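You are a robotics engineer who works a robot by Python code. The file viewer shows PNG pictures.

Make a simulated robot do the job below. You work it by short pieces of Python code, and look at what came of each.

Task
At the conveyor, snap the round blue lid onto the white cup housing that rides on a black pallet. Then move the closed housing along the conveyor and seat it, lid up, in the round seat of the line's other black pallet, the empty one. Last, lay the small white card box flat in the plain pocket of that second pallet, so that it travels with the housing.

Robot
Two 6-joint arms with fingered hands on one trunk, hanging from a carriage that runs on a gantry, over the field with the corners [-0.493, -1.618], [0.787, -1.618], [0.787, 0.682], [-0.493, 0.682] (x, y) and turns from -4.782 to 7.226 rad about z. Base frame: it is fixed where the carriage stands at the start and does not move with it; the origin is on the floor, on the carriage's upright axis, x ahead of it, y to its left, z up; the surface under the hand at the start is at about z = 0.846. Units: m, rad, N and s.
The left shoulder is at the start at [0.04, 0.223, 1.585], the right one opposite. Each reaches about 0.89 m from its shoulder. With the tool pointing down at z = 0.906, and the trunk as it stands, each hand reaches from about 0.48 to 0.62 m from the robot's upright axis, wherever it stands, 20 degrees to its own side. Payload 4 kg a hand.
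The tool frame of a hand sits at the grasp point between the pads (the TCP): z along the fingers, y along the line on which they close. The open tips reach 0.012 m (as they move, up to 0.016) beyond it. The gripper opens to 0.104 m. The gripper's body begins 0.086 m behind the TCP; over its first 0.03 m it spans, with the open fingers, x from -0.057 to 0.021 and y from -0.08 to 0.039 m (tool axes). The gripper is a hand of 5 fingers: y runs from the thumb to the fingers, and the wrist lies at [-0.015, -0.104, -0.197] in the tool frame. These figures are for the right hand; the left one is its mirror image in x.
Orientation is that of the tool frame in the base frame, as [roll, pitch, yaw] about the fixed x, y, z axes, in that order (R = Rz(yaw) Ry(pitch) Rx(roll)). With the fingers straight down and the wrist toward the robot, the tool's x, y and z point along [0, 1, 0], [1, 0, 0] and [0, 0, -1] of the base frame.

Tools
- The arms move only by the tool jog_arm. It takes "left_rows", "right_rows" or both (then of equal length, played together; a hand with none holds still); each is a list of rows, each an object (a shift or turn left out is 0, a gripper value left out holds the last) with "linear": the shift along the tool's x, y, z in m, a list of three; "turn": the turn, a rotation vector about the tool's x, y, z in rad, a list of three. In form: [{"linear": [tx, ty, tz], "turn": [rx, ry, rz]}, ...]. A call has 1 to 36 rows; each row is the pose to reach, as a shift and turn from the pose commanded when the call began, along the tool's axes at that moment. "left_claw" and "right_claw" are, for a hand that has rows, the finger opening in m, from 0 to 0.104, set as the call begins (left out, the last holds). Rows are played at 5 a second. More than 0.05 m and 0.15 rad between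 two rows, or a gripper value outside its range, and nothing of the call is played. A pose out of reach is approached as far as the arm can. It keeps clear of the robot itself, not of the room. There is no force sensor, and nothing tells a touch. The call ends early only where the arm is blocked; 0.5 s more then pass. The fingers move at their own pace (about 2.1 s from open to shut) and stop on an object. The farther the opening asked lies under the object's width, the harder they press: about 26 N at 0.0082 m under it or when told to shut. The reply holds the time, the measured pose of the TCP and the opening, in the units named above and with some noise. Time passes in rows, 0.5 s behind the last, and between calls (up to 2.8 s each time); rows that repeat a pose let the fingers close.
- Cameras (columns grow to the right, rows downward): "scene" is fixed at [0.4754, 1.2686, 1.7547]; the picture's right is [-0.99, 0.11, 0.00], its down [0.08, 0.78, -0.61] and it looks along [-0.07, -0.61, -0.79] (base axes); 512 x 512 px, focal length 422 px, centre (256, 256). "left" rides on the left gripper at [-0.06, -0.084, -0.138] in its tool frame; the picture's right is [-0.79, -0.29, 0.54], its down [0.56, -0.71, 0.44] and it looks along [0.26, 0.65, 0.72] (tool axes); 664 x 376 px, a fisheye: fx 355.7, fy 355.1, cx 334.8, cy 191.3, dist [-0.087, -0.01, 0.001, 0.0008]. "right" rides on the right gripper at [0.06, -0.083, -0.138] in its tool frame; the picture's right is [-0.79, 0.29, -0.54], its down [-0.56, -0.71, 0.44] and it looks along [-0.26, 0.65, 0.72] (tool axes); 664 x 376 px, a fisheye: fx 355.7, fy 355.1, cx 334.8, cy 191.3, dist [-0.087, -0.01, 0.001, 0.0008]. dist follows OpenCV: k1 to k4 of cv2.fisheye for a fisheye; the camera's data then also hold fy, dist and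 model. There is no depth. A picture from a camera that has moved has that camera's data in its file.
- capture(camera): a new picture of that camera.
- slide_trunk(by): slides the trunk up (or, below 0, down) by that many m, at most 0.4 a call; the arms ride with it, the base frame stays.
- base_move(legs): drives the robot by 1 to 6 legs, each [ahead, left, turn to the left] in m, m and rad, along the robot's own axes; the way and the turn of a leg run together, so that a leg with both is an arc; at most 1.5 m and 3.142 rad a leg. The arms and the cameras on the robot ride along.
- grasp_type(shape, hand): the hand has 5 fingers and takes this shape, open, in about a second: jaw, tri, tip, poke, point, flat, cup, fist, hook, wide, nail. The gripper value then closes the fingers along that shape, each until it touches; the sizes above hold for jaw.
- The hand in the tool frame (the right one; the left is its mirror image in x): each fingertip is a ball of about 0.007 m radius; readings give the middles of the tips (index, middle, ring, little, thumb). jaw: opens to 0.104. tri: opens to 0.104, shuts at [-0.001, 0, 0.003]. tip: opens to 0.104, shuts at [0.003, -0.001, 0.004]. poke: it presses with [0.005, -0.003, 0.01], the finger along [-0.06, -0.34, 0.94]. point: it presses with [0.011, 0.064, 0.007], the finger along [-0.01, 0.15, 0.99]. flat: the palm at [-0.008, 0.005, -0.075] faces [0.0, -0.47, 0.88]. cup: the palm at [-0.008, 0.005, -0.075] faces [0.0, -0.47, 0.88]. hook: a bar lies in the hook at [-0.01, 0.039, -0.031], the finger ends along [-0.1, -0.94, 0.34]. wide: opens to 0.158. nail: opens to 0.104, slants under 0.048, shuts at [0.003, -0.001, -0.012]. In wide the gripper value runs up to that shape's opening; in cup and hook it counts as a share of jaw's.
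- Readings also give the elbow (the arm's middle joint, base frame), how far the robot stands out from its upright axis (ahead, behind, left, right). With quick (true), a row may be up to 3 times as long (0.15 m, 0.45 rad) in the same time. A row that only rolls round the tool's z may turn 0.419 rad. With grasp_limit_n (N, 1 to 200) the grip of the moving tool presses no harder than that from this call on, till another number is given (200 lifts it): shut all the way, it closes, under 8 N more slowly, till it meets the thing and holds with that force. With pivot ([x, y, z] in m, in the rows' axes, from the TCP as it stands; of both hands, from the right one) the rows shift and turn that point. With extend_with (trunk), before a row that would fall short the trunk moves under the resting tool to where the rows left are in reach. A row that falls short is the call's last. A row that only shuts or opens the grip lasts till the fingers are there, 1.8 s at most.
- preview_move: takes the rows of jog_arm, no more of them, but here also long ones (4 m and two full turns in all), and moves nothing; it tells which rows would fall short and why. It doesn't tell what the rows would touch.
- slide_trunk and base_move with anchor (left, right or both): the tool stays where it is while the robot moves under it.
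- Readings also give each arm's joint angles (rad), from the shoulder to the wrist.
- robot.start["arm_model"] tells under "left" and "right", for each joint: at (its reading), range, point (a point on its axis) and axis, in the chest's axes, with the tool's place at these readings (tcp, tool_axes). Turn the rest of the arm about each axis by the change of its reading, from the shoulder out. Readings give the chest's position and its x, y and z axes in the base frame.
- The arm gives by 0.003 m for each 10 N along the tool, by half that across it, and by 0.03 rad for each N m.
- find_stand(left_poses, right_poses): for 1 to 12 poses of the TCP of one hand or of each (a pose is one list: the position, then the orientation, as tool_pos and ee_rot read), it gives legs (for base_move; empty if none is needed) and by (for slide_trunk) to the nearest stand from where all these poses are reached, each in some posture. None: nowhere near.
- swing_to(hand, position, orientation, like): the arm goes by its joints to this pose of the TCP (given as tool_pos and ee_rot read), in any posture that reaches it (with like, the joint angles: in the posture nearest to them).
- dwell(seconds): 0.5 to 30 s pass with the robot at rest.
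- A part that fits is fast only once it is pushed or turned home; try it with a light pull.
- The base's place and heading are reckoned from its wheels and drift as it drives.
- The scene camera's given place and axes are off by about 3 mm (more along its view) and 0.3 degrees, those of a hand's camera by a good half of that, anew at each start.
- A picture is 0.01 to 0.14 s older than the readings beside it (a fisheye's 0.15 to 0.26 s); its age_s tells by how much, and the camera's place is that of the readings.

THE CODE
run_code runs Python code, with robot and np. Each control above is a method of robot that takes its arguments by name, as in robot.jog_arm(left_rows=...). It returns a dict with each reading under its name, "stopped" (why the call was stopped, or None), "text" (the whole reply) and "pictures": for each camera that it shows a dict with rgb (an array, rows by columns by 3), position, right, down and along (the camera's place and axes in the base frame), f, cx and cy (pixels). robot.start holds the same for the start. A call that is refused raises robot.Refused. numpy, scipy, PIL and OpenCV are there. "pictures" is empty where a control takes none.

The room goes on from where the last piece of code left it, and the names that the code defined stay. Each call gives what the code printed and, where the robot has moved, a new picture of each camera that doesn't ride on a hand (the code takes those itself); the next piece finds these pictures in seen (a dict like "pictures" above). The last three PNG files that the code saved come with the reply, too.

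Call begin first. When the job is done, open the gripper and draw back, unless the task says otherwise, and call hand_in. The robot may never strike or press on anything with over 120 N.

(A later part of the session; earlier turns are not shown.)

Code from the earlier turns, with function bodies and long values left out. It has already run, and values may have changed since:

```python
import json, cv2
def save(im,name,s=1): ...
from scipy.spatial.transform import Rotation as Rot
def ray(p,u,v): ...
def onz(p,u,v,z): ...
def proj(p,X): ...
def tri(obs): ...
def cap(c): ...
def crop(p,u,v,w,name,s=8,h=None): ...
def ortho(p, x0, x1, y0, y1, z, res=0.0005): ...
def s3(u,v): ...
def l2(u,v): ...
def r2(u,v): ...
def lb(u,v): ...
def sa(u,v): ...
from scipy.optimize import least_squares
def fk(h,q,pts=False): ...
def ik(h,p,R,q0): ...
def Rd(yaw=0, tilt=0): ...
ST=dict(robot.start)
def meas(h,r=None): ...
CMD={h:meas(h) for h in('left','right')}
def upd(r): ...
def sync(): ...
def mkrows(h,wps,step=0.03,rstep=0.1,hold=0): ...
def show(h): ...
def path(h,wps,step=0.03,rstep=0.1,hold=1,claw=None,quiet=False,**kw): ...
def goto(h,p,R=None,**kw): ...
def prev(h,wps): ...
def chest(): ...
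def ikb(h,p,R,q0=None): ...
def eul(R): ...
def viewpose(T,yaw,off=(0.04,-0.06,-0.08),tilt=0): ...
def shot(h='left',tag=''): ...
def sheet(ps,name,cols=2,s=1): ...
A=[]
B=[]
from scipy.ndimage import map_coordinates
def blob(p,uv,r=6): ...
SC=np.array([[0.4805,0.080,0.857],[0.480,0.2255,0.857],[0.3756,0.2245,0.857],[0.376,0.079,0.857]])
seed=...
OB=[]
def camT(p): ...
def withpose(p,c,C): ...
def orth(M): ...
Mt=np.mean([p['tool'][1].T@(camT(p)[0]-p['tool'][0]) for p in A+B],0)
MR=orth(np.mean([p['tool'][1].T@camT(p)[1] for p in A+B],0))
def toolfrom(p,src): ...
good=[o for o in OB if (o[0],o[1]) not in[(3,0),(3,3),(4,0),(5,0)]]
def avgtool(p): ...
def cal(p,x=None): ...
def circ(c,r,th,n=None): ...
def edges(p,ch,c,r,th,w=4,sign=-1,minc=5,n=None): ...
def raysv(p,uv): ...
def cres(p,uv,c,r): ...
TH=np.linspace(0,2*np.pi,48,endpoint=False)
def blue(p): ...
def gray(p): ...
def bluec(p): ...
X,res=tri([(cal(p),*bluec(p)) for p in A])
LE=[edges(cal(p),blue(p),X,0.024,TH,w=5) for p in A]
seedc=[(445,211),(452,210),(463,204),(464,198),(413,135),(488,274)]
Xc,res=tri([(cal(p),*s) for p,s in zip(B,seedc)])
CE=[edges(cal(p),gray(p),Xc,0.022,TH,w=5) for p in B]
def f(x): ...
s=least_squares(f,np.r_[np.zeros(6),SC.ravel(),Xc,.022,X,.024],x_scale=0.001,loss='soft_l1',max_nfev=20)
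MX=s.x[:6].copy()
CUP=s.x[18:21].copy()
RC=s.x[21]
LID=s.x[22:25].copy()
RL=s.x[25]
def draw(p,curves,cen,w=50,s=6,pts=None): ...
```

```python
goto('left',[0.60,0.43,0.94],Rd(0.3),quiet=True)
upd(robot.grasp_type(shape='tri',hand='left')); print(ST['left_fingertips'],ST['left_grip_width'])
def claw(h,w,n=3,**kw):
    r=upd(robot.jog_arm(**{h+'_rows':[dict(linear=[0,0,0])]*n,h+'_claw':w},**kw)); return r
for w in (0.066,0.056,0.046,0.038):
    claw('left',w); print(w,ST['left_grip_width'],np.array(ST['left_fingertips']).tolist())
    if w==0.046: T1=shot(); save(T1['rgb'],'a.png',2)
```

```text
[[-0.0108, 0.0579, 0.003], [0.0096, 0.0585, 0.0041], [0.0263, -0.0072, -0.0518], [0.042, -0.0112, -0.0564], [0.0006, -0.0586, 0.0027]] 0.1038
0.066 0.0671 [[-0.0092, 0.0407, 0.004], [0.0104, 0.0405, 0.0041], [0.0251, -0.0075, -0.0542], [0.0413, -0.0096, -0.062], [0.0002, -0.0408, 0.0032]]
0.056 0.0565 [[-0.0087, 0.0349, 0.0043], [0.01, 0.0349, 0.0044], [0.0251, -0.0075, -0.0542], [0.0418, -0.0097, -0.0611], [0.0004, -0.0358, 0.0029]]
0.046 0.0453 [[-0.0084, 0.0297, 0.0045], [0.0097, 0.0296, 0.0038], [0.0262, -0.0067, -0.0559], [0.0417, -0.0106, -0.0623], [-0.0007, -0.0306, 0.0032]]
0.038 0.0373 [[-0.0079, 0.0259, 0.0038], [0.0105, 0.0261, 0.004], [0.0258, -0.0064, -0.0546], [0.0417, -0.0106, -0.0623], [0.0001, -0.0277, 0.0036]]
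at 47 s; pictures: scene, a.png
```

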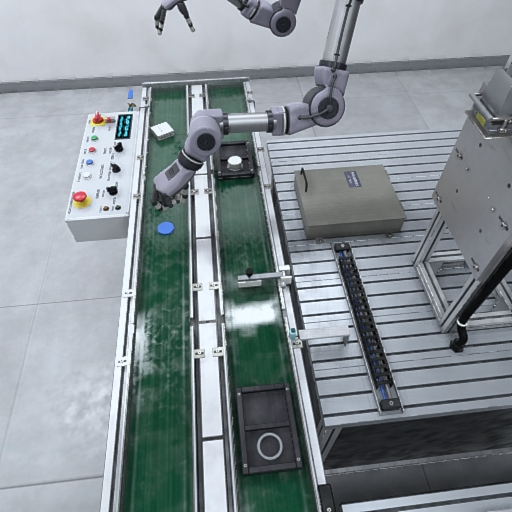

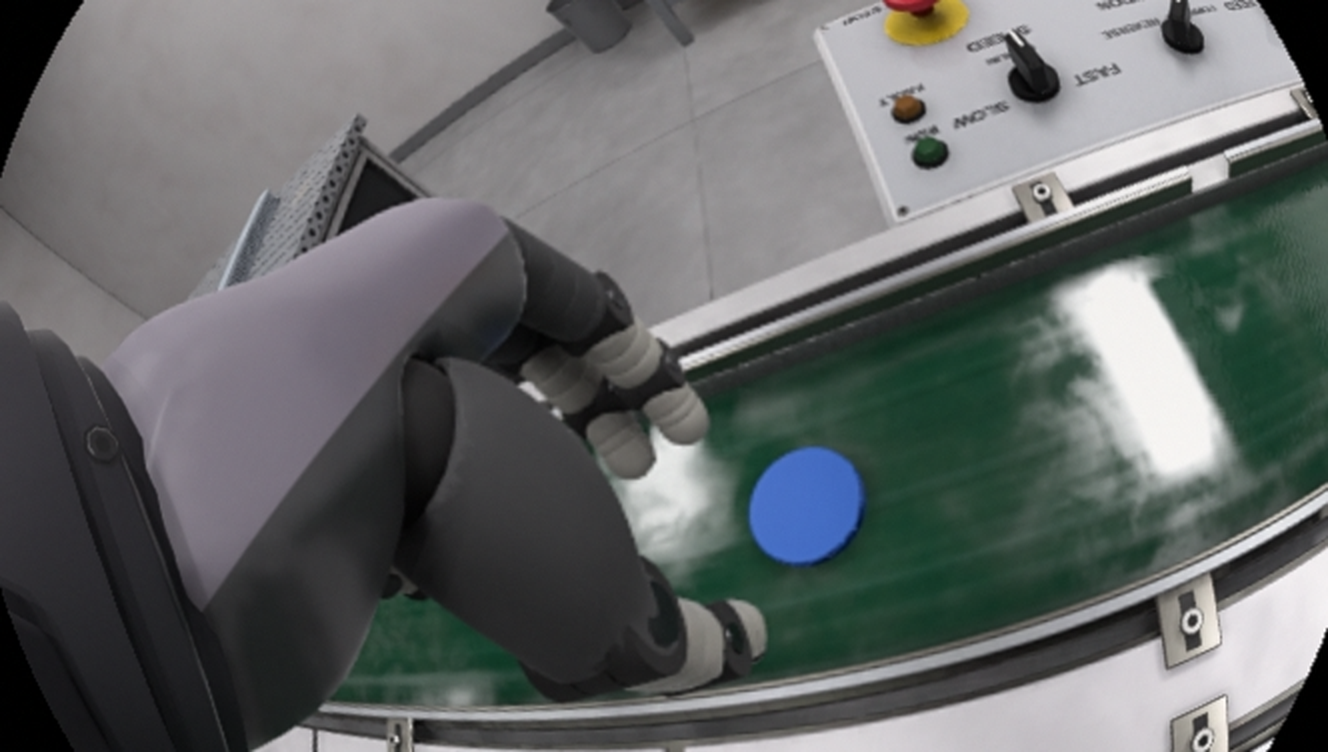

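```python
def fitcirc(p,ch,c0,r,z=None,w=4,th=TH,minc=5,freer=False,it=2,mask=None):
    c=np.array(c0,float); rr=r
    for k in range(it):
        e=edges(p,ch,c,rr,th,w=w if k==0 else 2.5,minc=minc)
        if z is None:
            s=least_squares(lambda x:cres(p,e,x,r)*1000,c,loss='cauchy',f_scale=0.25,x_scale=1e-3); c=s.x
        else:
            s=least_squares(lambda x:cres(p,e,np.r_[x[:2],z],x[2] if freer else r)*1000,np.r_[c[:2],rr],loss='cauchy',f_scale=0.25,x_scale=1e-3); c=np.r_[s.x[:2],z]; rr=s.x[2] if freer else r
    return c,rr,e,np.median(np.abs(s.fun))
def intool(p,X): t,R=p['avg']; return R.T@(np.array(X)-t)
def fromtool(p,X): t,R=p['avg']; return t+np.array(X)@R.T
claw('left',0.062)
YL=0.3
goto('left',[LID[0]-0.001,LID[1],0.872],Rd(YL),step=0.02)
p=cal(shot()); c,rr,e,m=fitcirc(p,blue(p),LID,RL,z=LID[2],freer=True); print(c,rr,m,'in tool',intool(p,c))
print('free z',fitcirc(p,blue(p),LID,RL)[0])
tips=fromtool(p,np.array(ST['left_fingertips'])[[0,1,4]])
save(draw(p,[circ(c,rr,TH),tips],c,110,5),'a.png')
```

```text
left pos [0.6391 0.4318 0.8733] err mm [ 2.5 -0.4  1.3] rot err [ 0.003  0.001 -0.002] grip 0.0607 q [0.33, 0.372, 0.0, 1.044, 0.257, -0.766, 0.161] elbow [0.2533, 0.2864, 1.1449] chest [0.0799, -0.0599, 1.4365]
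[0.6373 0.4314 0.846 ] 0.022654921810286756 0.27555347046712486 in tool [ 0.     -0.002   0.0269]
free z [0.6384 0.4329 0.8432]
at 50 s; pictures: scene, a.png
```

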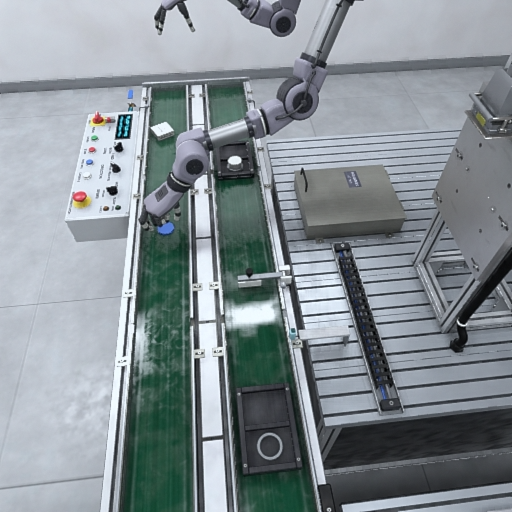

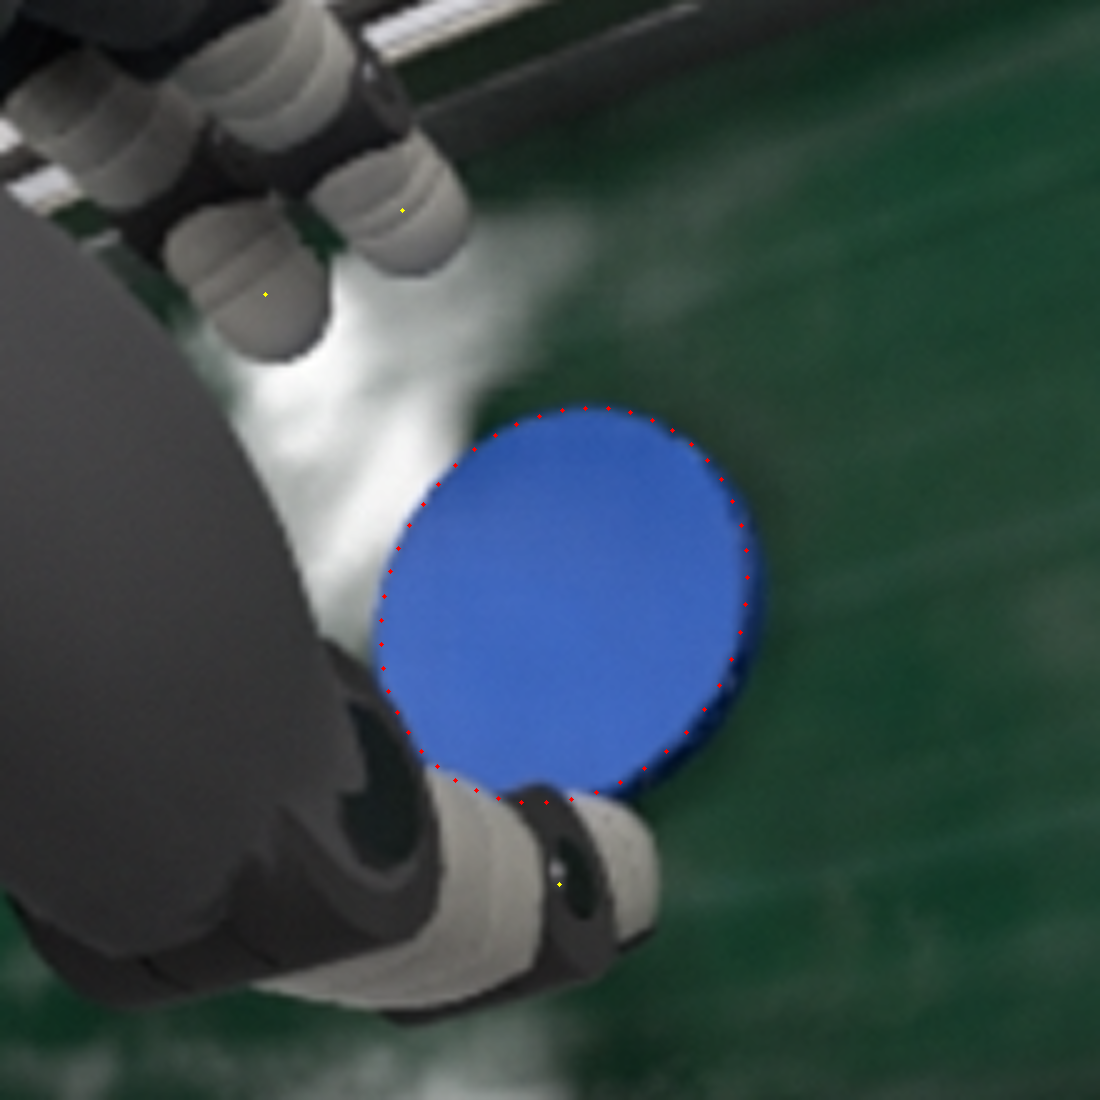

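```python
def rel(h,d,**kw):
    return goto(h,CMD[h][0]+np.array(d),**kw)
d=CMD['left'][1]@np.array([-0.0003,-0.0017,0])
rel('left',d+[0,0,-0.015],step=0.008,quiet=True)
for i in range(6):
    p=cal(shot()); c,rr,e,m=fitcirc(p,blue(p),LID,RL)
    print('cmd z %.4f'%CMD['left'][0][2],'avg',p['avg'][0],'dz mm %.1f'%((p['avg'][0][2]-CMD['left'][0][2])*1000),'lid in tool',intool(p,c),'tips z',np.array(ST['left_fingertips'])[[0,1,4],2],ST['left_grip_width'])
    if p['avg'][0][2]-CMD['left'][0][2]>0.0026: break
    if i<5: rel('left',[0,0,-0.0015],quiet=True)
save(draw(p,[circ(c,rr,TH)],c,110,5),'a.png')
```

```text
cmd z 0.8570 avg [0.6381 0.4322 0.8586] dz mm 1.6 lid in tool [0.0006 0.001  0.015 ] tips z [0.0039 0.0037 0.0029] 0.0607
cmd z 0.8555 avg [0.6372 0.4319 0.8571] dz mm 1.6 lid in tool [0.0004 0.0006 0.0133] tips z [0.0039 0.0037 0.0029] 0.0607
cmd z 0.8540 avg [0.6374 0.432  0.8547] dz mm 0.7 lid in tool [0.0004 0.0003 0.0105] tips z [0.0039 0.0037 0.0029] 0.0607
cmd z 0.8525 avg [0.6377 0.432  0.8539] dz mm 1.4 lid in tool [0.0006 0.0007 0.0103] tips z [0.0037 0.0037 0.0029] 0.0616
cmd z 0.8510 avg [0.6378 0.4322 0.8535] dz mm 2.5 lid in tool [0.0006 0.0008 0.0105] tips z [0.0037 0.0037 0.0029] 0.0613
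cmd z 0.8495 avg [0.6385 0.4322 0.8546] dz mm 5.1 lid in tool [ 0.0003 -0.0004  0.0101] tips z [0.0037 0.0038 0.0045] 0.066
at 57 s; pictures: scene, a.png
```

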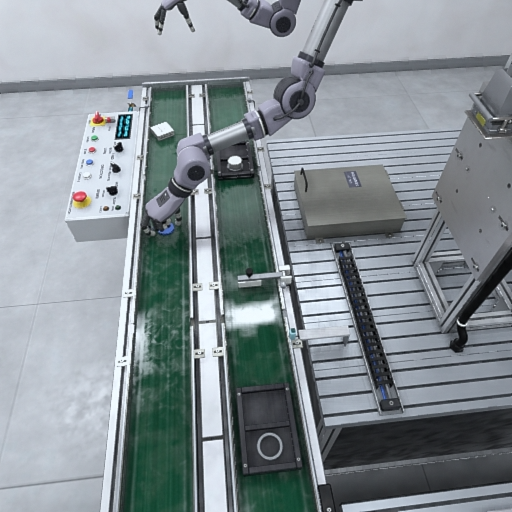

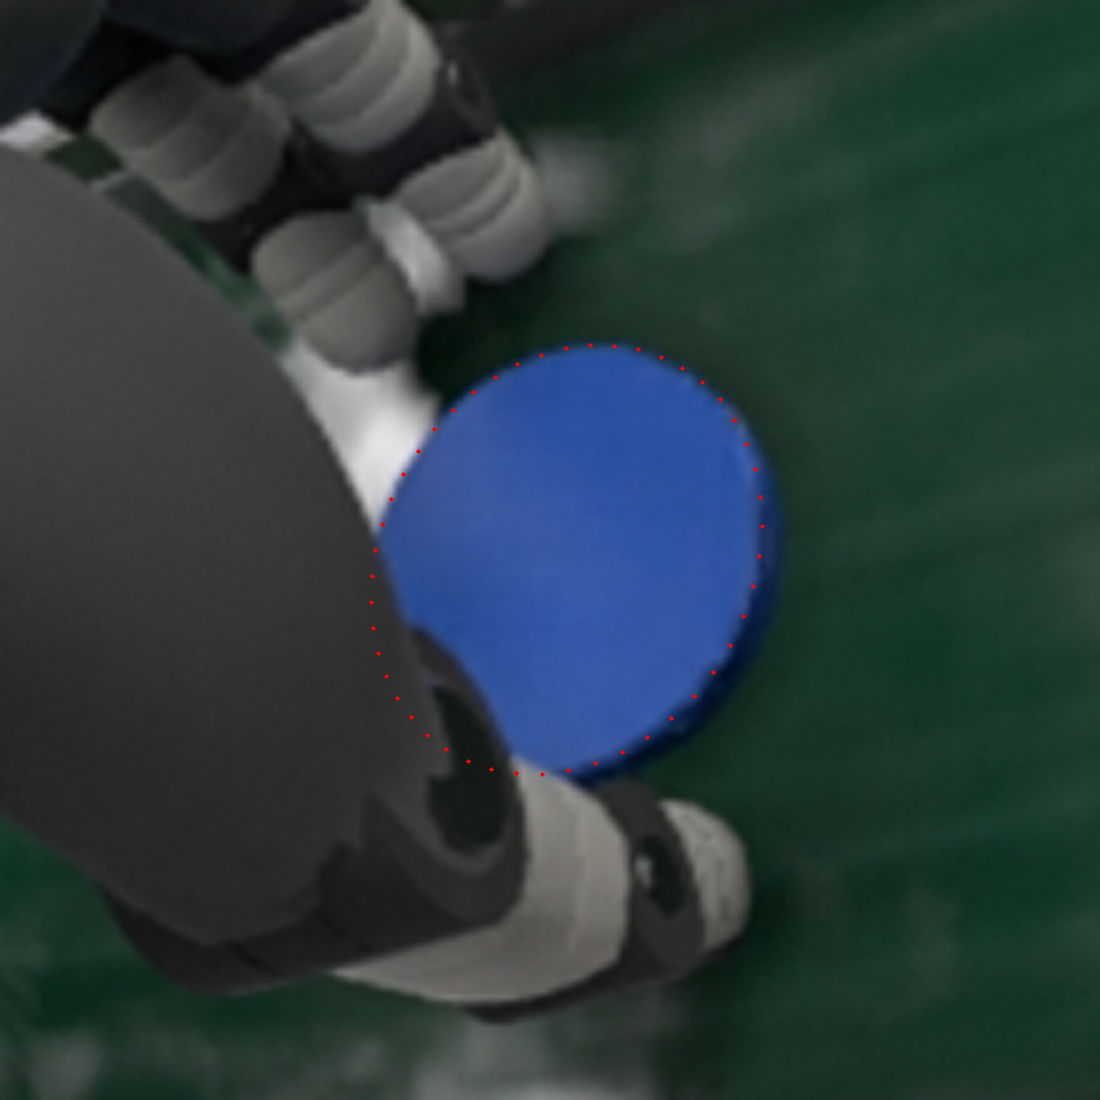

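```python
rel('left',[0,0,0.006],quiet=True); claw('left',0.056)
rel('left',[0,0,-0.0030],quiet=True)
def rep(tag=''):
    p=cal(shot()); c,rr,e,m=fitcirc(p,blue(p),fromtool(p,LT),RL,w=6)
    print(tag,'cmd z %.4f'%CMD['left'][0][2],'avg',p['avg'][0],'lid in tool',intool(p,c),'world',c,'fit %.2f'%m,'tips',np.array(ST['left_fingertips'])[[0,1,4]].tolist(),ST['left_grip_width'])
    return p,c
LT=np.array([0.0005,0.0005,0.010])
p,c=rep('before')
r=claw('left',0.0,n=10,grasp_limit_n=7)
p,c=rep('closed')
save(draw(p,[circ(c,RL,TH)],c,110,5),'a.png')
```

```text
before cmd z 0.8525 avg [0.6366 0.4319 0.8545] lid in tool [-0.0004  0.0029  0.0084] world [0.6395 0.4324 0.8461] fit 0.15 tips [[-0.0092, 0.0346, 0.0038], [0.0109, 0.0347, 0.0042], [0.0005, -0.0366, 0.0031]] 0.0566
closed cmd z 0.8525 avg [0.6355 0.4322 0.8545] lid in tool [ 0.0003 -0.0016  0.0102] world [0.6339 0.432  0.8443] fit 0.14 tips [[-0.0077, 0.0241, 0.0043], [0.0095, 0.0237, 0.0044], [0.0002, -0.031, 0.0038]] 0.0388
at 63 s; pictures: scene, a.png
```

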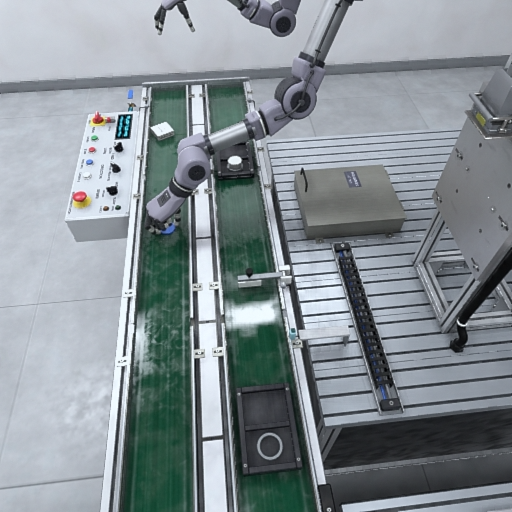

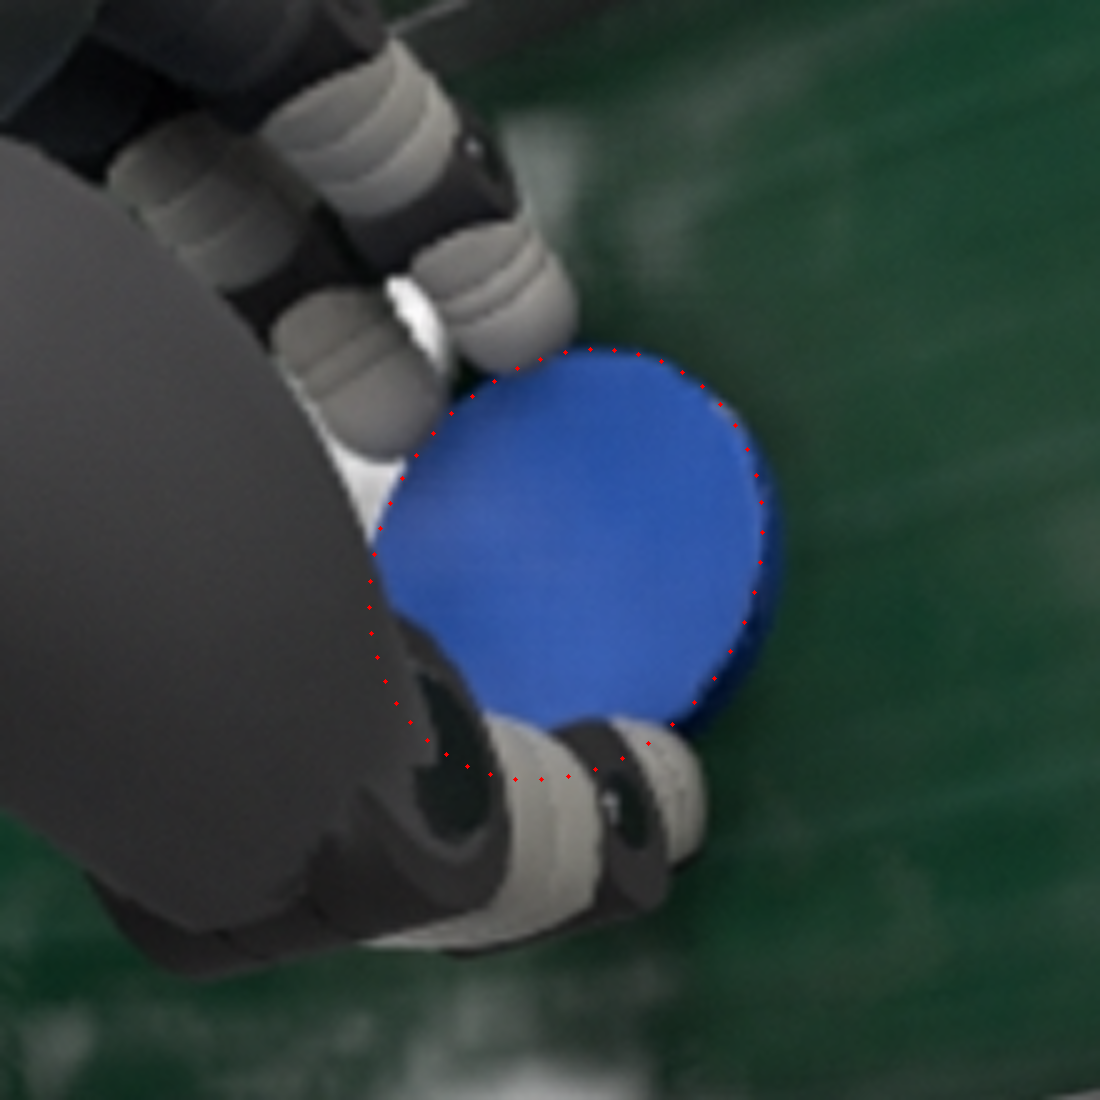

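```python
claw('left',0.058,n=6)
rel('left',[0,0,0.010],quiet=True)
TL=-0.075
p,c=rep('up')
c,rr,e,m=fitcirc(p,blue(p),c,RL,z=0.8445,freer=True); print(c,rr,m)
off=p['avg'][0]-CMD['left'][0]; print(off)
Rg=Rd(YL,TL)
tgt=c-Rg@np.array([0.0005,-0.0005,0.008])-off*[1,1,0]; tgt[2]=0.856
goto('left',tgt,Rg,quiet=True)
for i in range(6):
    p,c=rep()
    if p['avg'][0][2]-CMD['left'][0][2]>0.0024: break
    if i<5: rel('left',[0,0,-0.0012],quiet=True)
save(draw(p,[circ(c,RL,TH)],c,110,5),'a.png')
```

```text
up cmd z 0.8625 avg [0.6366 0.4326 0.8634] lid in tool [-0.0012 -0.0003  0.0071] world [0.6367 0.4314 0.8562] fit 0.23 tips [[-0.0093, 0.0354, 0.0043], [0.0107, 0.0361, 0.0043], [0.0007, -0.0367, 0.0032]] 0.0571
[0.6371 0.4326 0.8445] 0.02290749908118261 0.19031324808394326
[0.0016 0.0012 0.0009]
 cmd z 0.8560 avg [0.6387 0.4318 0.857 ] lid in tool [0.0013 0.0005 0.0133] world [0.6379 0.4329 0.8437] fit 0.19 tips [[-0.0093, 0.0354, 0.0043], [0.0098, 0.0362, 0.0025], [0.0007, -0.0367, 0.0032]] 0.0579
 cmd z 0.8548 avg [0.638  0.4317 0.8561] lid in tool [0.0013 0.0003 0.0116] world [0.6371 0.4327 0.8445] fit 0.18 tips [[-0.0093, 0.0354, 0.0043], [0.0098, 0.0362, 0.0025], [0.0007, -0.0367, 0.0032]] 0.0577
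 cmd z 0.8536 avg [0.64   0.4325 0.8568] lid in tool [ 0.0016 -0.0003  0.0141] world [0.6384 0.4337 0.8427] fit 0.25 tips [[-0.0089, 0.035, 0.004], [0.0098, 0.0362, 0.0025], [0.0007, -0.0367, 0.0032]] 0.0577
at 71 s; pictures: scene, a.png
```

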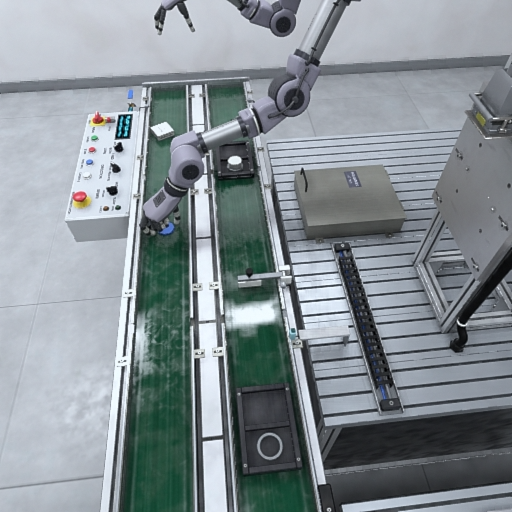

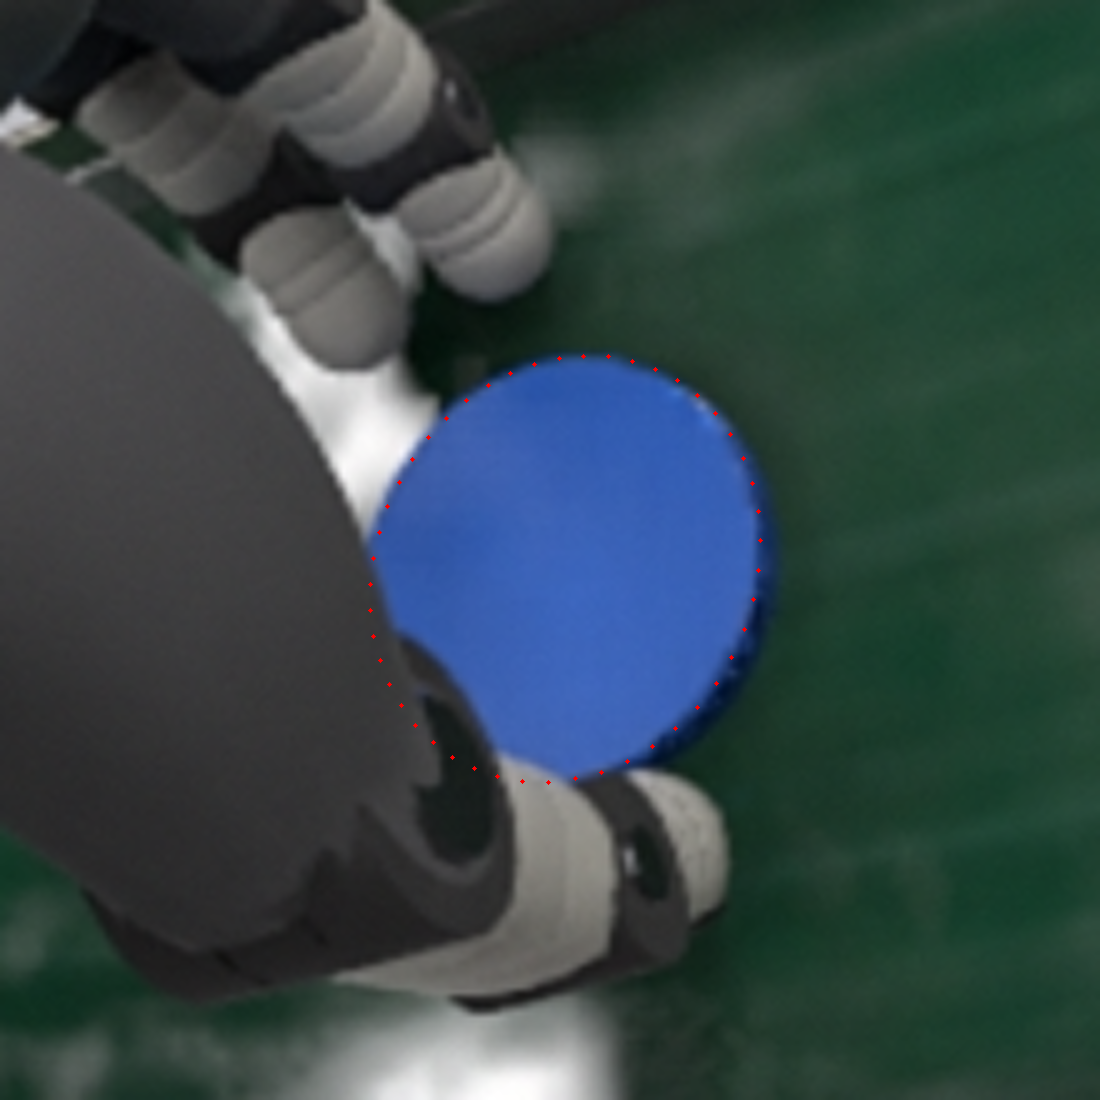

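```python
rel('left',[0,0,0.005],quiet=True)
p,c=rep('up')
c,rr,e,m=fitcirc(p,blue(p),c,RL,z=0.846,freer=True); print(c,rr,m)
off=p['avg'][0]-CMD['left'][0]; print(off)
Rg=Rd(YL,0)
tgt=c-Rg@np.array([0.0006,0.0,0.008])-off*[1,1,0]; tgt[2]=0.857
goto('left',tgt,Rg,quiet=True)
rel('left',[0,0,-0.0048],quiet=True)
LT=np.array([0.0005,0.0,0.009])
p,c=rep('down')
r=claw('left',0.0,n=10,grasp_limit_n=5)
p,c=rep('closed'); im1=draw(p,[circ(c,RL,TH)],c,90,4)
rel('left',[0,0,0.008],step=0.002,quiet=True)
p,c=rep('lifted'); im2=draw(p,[circ(c,RL,TH)],c,90,4)
sheet([im1,im2],'a.png')
```

```text
up cmd z 0.8586 avg [0.638  0.4312 0.8585] lid in tool [0.0014 0.0017 0.0157] world [0.6382 0.4327 0.8427] fit 0.19 tips [[-0.0094, 0.036, 0.0033], [0.0098, 0.0362, 0.0025], [0.0007, -0.0367, 0.0032]] 0.0575
[0.637 0.431 0.846] 0.022599895182391815 0.19978101085449917
[ 0.0013 -0.0001 -0.0001]
down cmd z 0.8522 avg [0.6385 0.4309 0.8538] lid in tool [ 0.0018 -0.0005  0.0089] world [0.6375 0.4325 0.8449] fit 0.21 tips [[-0.0094, 0.036, 0.0033], [0.01, 0.036, 0.0041], [0.0007, -0.0367, 0.0032]] 0.0573
closed cmd z 0.8522 avg [0.6377 0.4314 0.8535] lid in tool [0.0027 0.0008 0.0132] world [0.6376 0.4343 0.8403] fit 0.26 tips [[-0.0086, 0.0247, 0.0038], [0.01, 0.0249, 0.0038], [0.0001, -0.0299, 0.0025]] 0.0401
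lifted cmd z 0.8602 avg [0.6376 0.4316 0.8613] lid in tool [0.0016 0.0015 0.011 ] world [0.6386 0.4335 0.8503] fit 0.12 tips [[-0.0073, 0.0153, 0.0037], [0.0095, 0.0141, 0.0038], [0.0, -0.0186, 0.003]] 0.0174
at 80 s; pictures: scene, a.png
```

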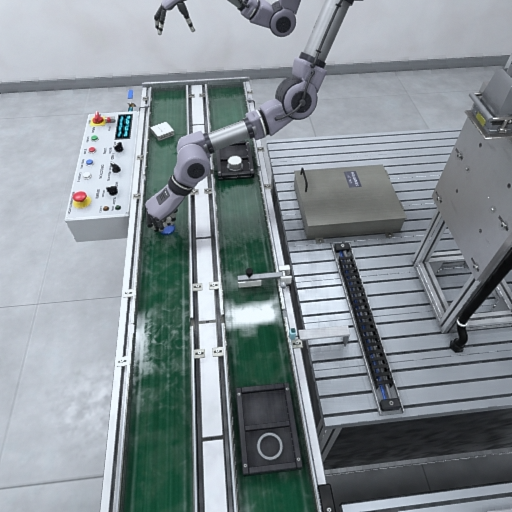

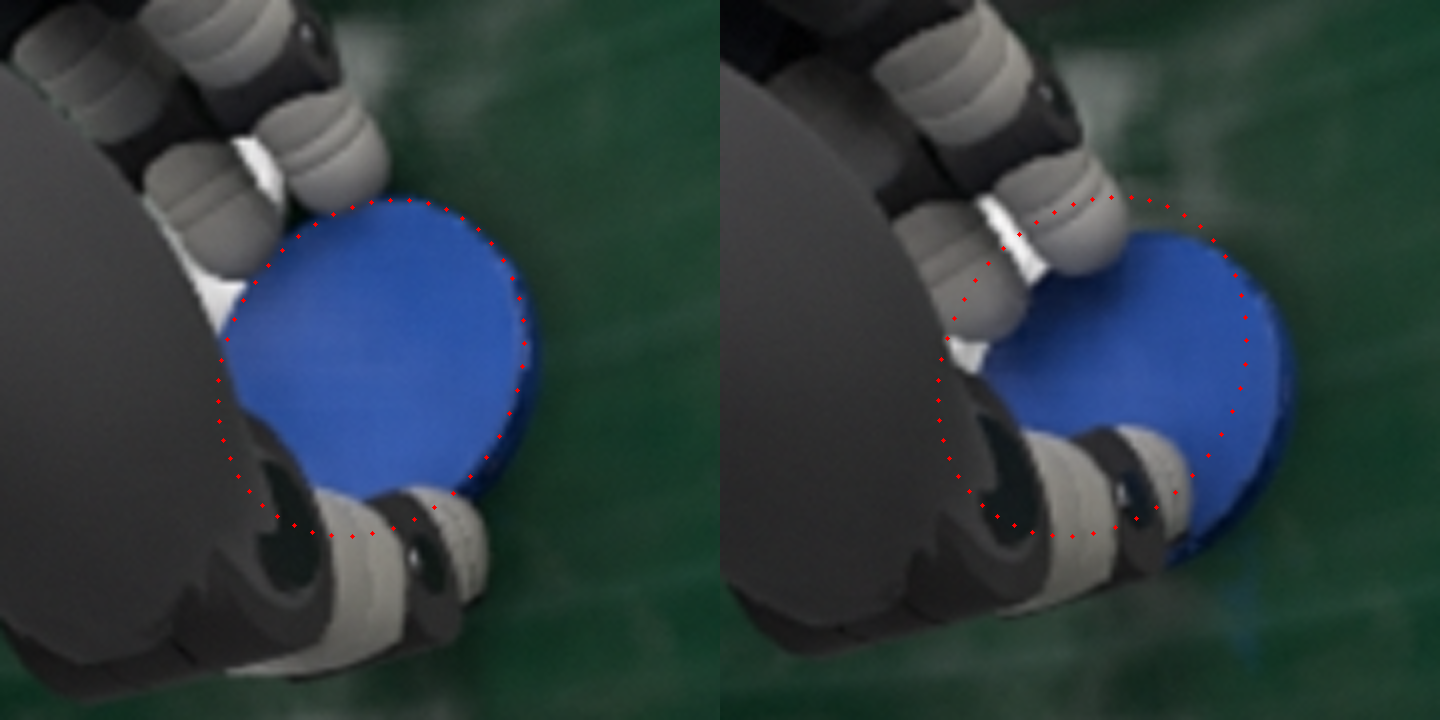

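```python
rel('left',[0,0,0.06],quiet=True,claw=0.06)
upd(robot.grasp_type(shape='nail',hand='left')); print(ST['left_fingertips'],ST['left_grip_width'])
ims=[]
for w in (0.066,0.056,0.052,0.048,0.044,0.036):
    claw('left',w,grasp_limit_n=20); print(w,ST['left_grip_width'],np.array(ST['left_fingertips'])[[0,1,4]].tolist())
    if w in(0.056,0.048,0.044,0.036): T1=shot(); ims.append(T1['rgb'][130:376,230:476])
sheet(ims,'a.png',2,2.5)
```

```text
[[-0.0116, 0.0552, 0.0034], [0.0101, -0.0043, -0.0422], [0.0266, -0.0068, -0.0548], [0.0422, -0.0102, -0.062], [0.0002, -0.0588, 0.0023]] 0.0968
0.066 0.066 [[-0.0092, 0.038, -0.0002], [0.0101, -0.0044, -0.0466], [-0.0004, -0.0415, -0.0005]]
0.056 0.0558 [[-0.009, 0.0339, -0.0059], [0.0101, -0.0044, -0.0466], [0.0002, -0.0348, -0.0082]]
0.052 0.0524 [[-0.0084, 0.0278, -0.0097], [0.0105, -0.0041, -0.049], [-0.0009, -0.0287, -0.0105]]
0.048 0.0431 [[-0.0072, 0.0281, -0.0127], [0.0101, -0.0035, -0.048], [-0.0009, -0.0283, -0.0129]]
0.044 0.043 [[-0.0091, 0.0281, -0.0118], [0.0095, -0.0035, -0.0471], [-0.0006, -0.0292, -0.0124]]
0.036 0.0363 [[-0.0077, 0.0236, -0.012], [0.0095, -0.0035, -0.0471], [-0.0002, -0.0257, -0.0128]]
at 92 s; pictures: scene, a.png
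```

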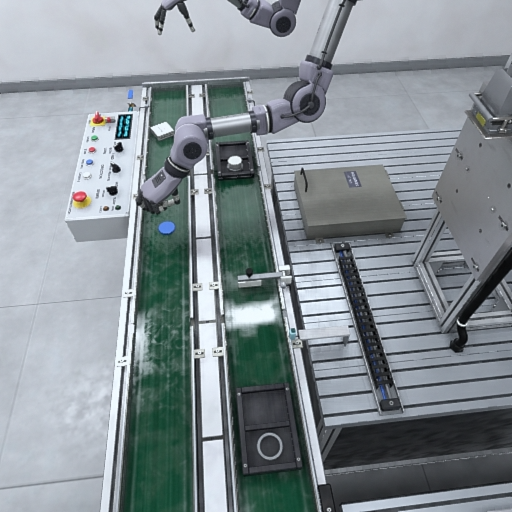

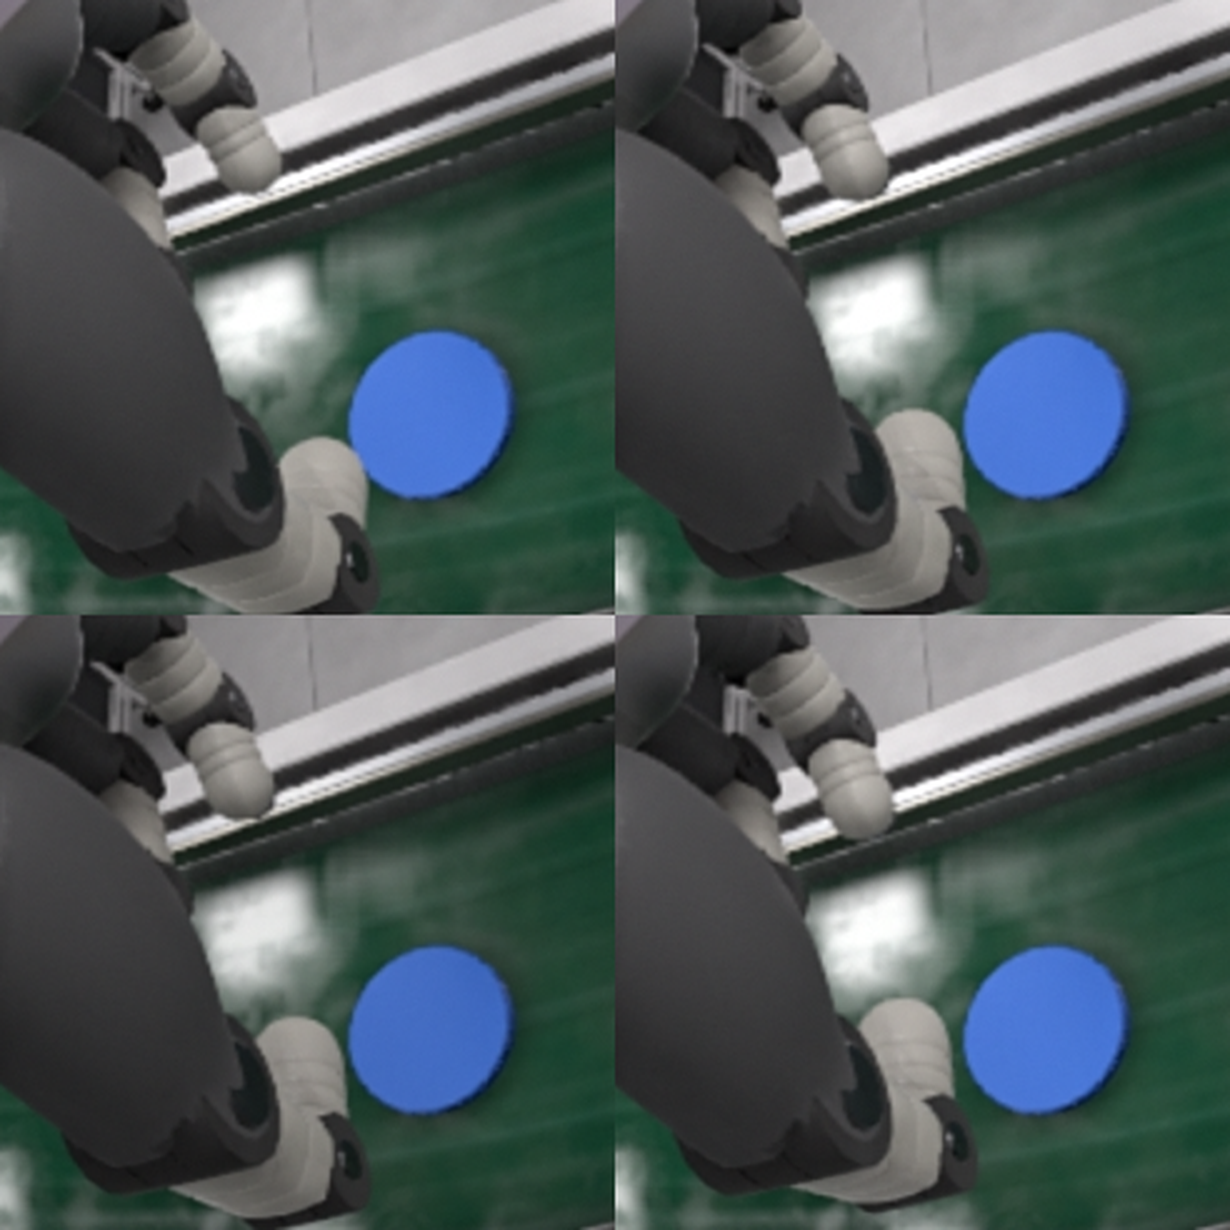

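```python
ims=[]
for w in (0.058,0.054,0.050,0.046,0.056,0.052,0.048,0.044):
    claw('left',w,n=4); T1=shot(); f=np.array(ST['left_fingertips'])[[0,4]]
    print(w,ST['left_grip_width'],f.tolist(),'dist %.4f'%np.linalg.norm(f[0]-f[1]))
    ims.append(T1['rgb'][160:370,290:410])
sheet([ims[i] for i in (0,4,1,5,2,6,3,7)],'a.png',4,3.2)
```

```text
0.058 0.0582 [[-0.0088, 0.0352, -0.0048], [0.001, -0.0369, -0.006]] dist 0.0728
0.054 0.054 [[-0.0087, 0.0325, -0.008], [0.0001, -0.0356, -0.0089]] dist 0.0687
0.05 0.0497 [[-0.0089, 0.0311, -0.0108], [-0.001, -0.0319, -0.012]] dist 0.0635
0.046 0.0438 [[-0.0086, 0.0292, -0.0105], [-0.0019, -0.0316, -0.0141]] dist 0.0613
0.056 0.0555 [[-0.01, 0.0335, -0.0073], [0.0003, -0.0359, -0.0077]] dist 0.0702
0.052 0.0519 [[-0.0087, 0.032, -0.0087], [-0.0005, -0.0339, -0.0106]] dist 0.0664
0.048 0.0487 [[-0.0087, 0.0308, -0.0114], [0.0, -0.0313, -0.0126]] dist 0.0627
0.044 0.0429 [[-0.0089, 0.0276, -0.0125], [-0.0007, -0.0298, -0.0128]] dist 0.0580
at 106 s; pictures: scene, a.png
```

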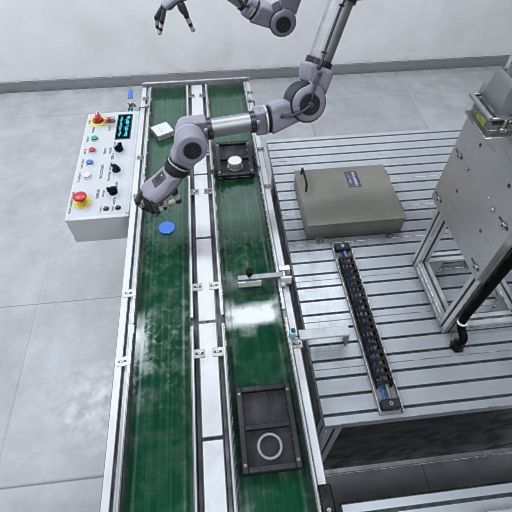

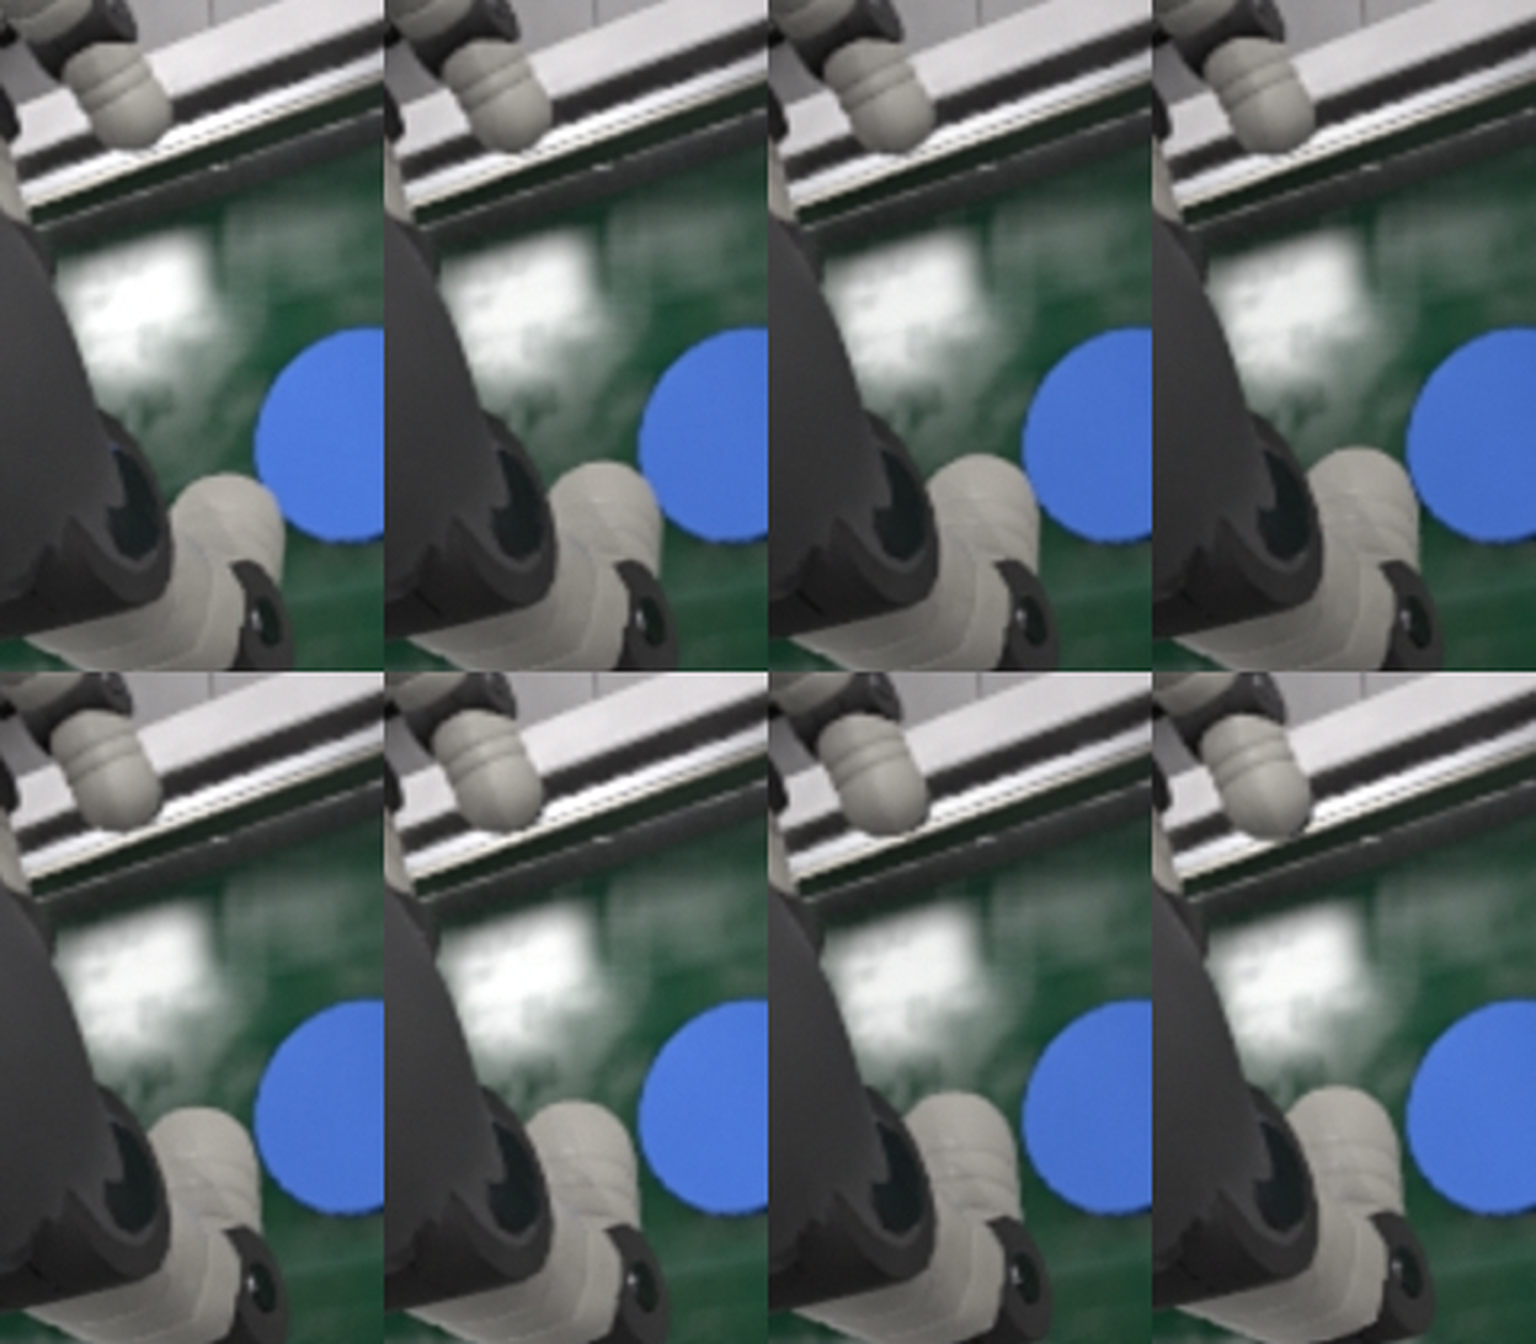

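```python
claw('left',0.058); claw('left',0.051,n=4)
p=cal(shot()); X=onz(p,*bluec(p),0.846); c,rr,e,m=fitcirc(p,blue(p),X,RL,z=0.846,freer=True); print(c,rr,m); LID=c.copy()
def grid(im,x1,y1,res,step=0.02):
    im=im.copy()
    for x in np.arange(np.floor(x1/step)*step,x1-im.shape[0]*res,-step):
        r=int(round((x1-x)/res)); cv2.line(im,(0,r),(im.shape[1],r),(255,255,0),1); cv2.putText(im,'%.2f'%x,(2,r-2),0,0.45,(255,80,80),1)
    for y in np.arange(np.floor(y1/step)*step,y1-im.shape[1]*res,-step):
        r=int(round((y1-y)/res)); cv2.line(im,(r,0),(r,im.shape[0]),(255,255,0),1); cv2.putText(im,'%.2f'%y,(r+2,12),0,0.45,(255,80,80),1)
    return im
sheet([grid(ortho(cal(q),0.50,0.78,0.30,0.52,0.86,0.0004),0.78,0.52,0.0004) for q in (A[1],A[3])],'a.png')
```

```text
[0.6342 0.4303 0.846 ] 0.023054787716055965 0.11718008133592556
at 110 s; pictures: scene, a.png
```

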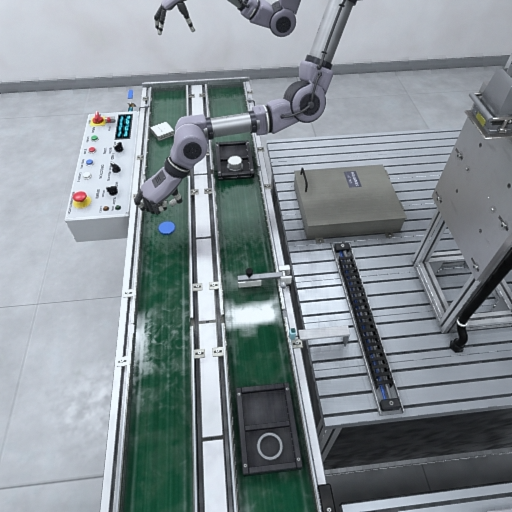

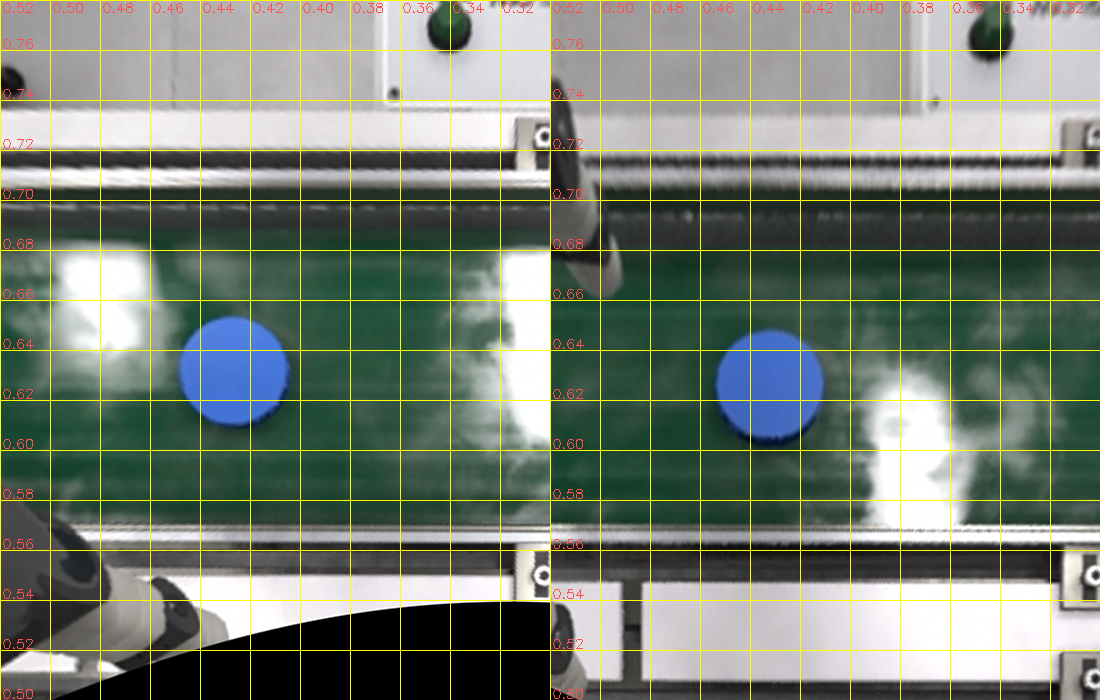

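```python
YL=0.7; Rg=Rd(YL); NT=np.array([-0.0045,-0.0008,0])
tg=LID-Rg@NT; tg[2]=0.875
goto('left',tg,Rg,quiet=True)
def lidfit(p,z=0.846,X0=None):
    c,rr,e,m=fitcirc(p,blue(p),LID if X0 is None else X0,RL,z=z,freer=True,w=6); return c,rr,m
rel('left',[0,0,-0.023],step=0.012,quiet=True)
for k in range(2):
    p=cal(shot()); c,rr,m=lidfit(p); e=intool(p,c)-NT; print(p['avg'][0],c,rr,m,'in tool',intool(p,c))
    if k==0: rel('left',Rg@np.array([e[0],e[1],0])+[0,0,-0.004],quiet=True)
tips=fromtool(p,np.array(ST['left_fingertips'])[[0,4]])
save(draw(p,[circ(c,rr,TH),tips],c,110,5),'a.png')
```

```text
[0.6334 0.4345 0.8527] [0.6345 0.4303 0.846 ] 0.022982939668943332 0.08583078776873768 in tool [-0.0038 -0.0018  0.0067]
[0.6331 0.4347 0.8486] [0.6347 0.4309 0.846 ] 0.02306721479717203 0.09940419440605287 in tool [-0.0039 -0.0012  0.0026]
at 113 s; pictures: scene, a.png
```

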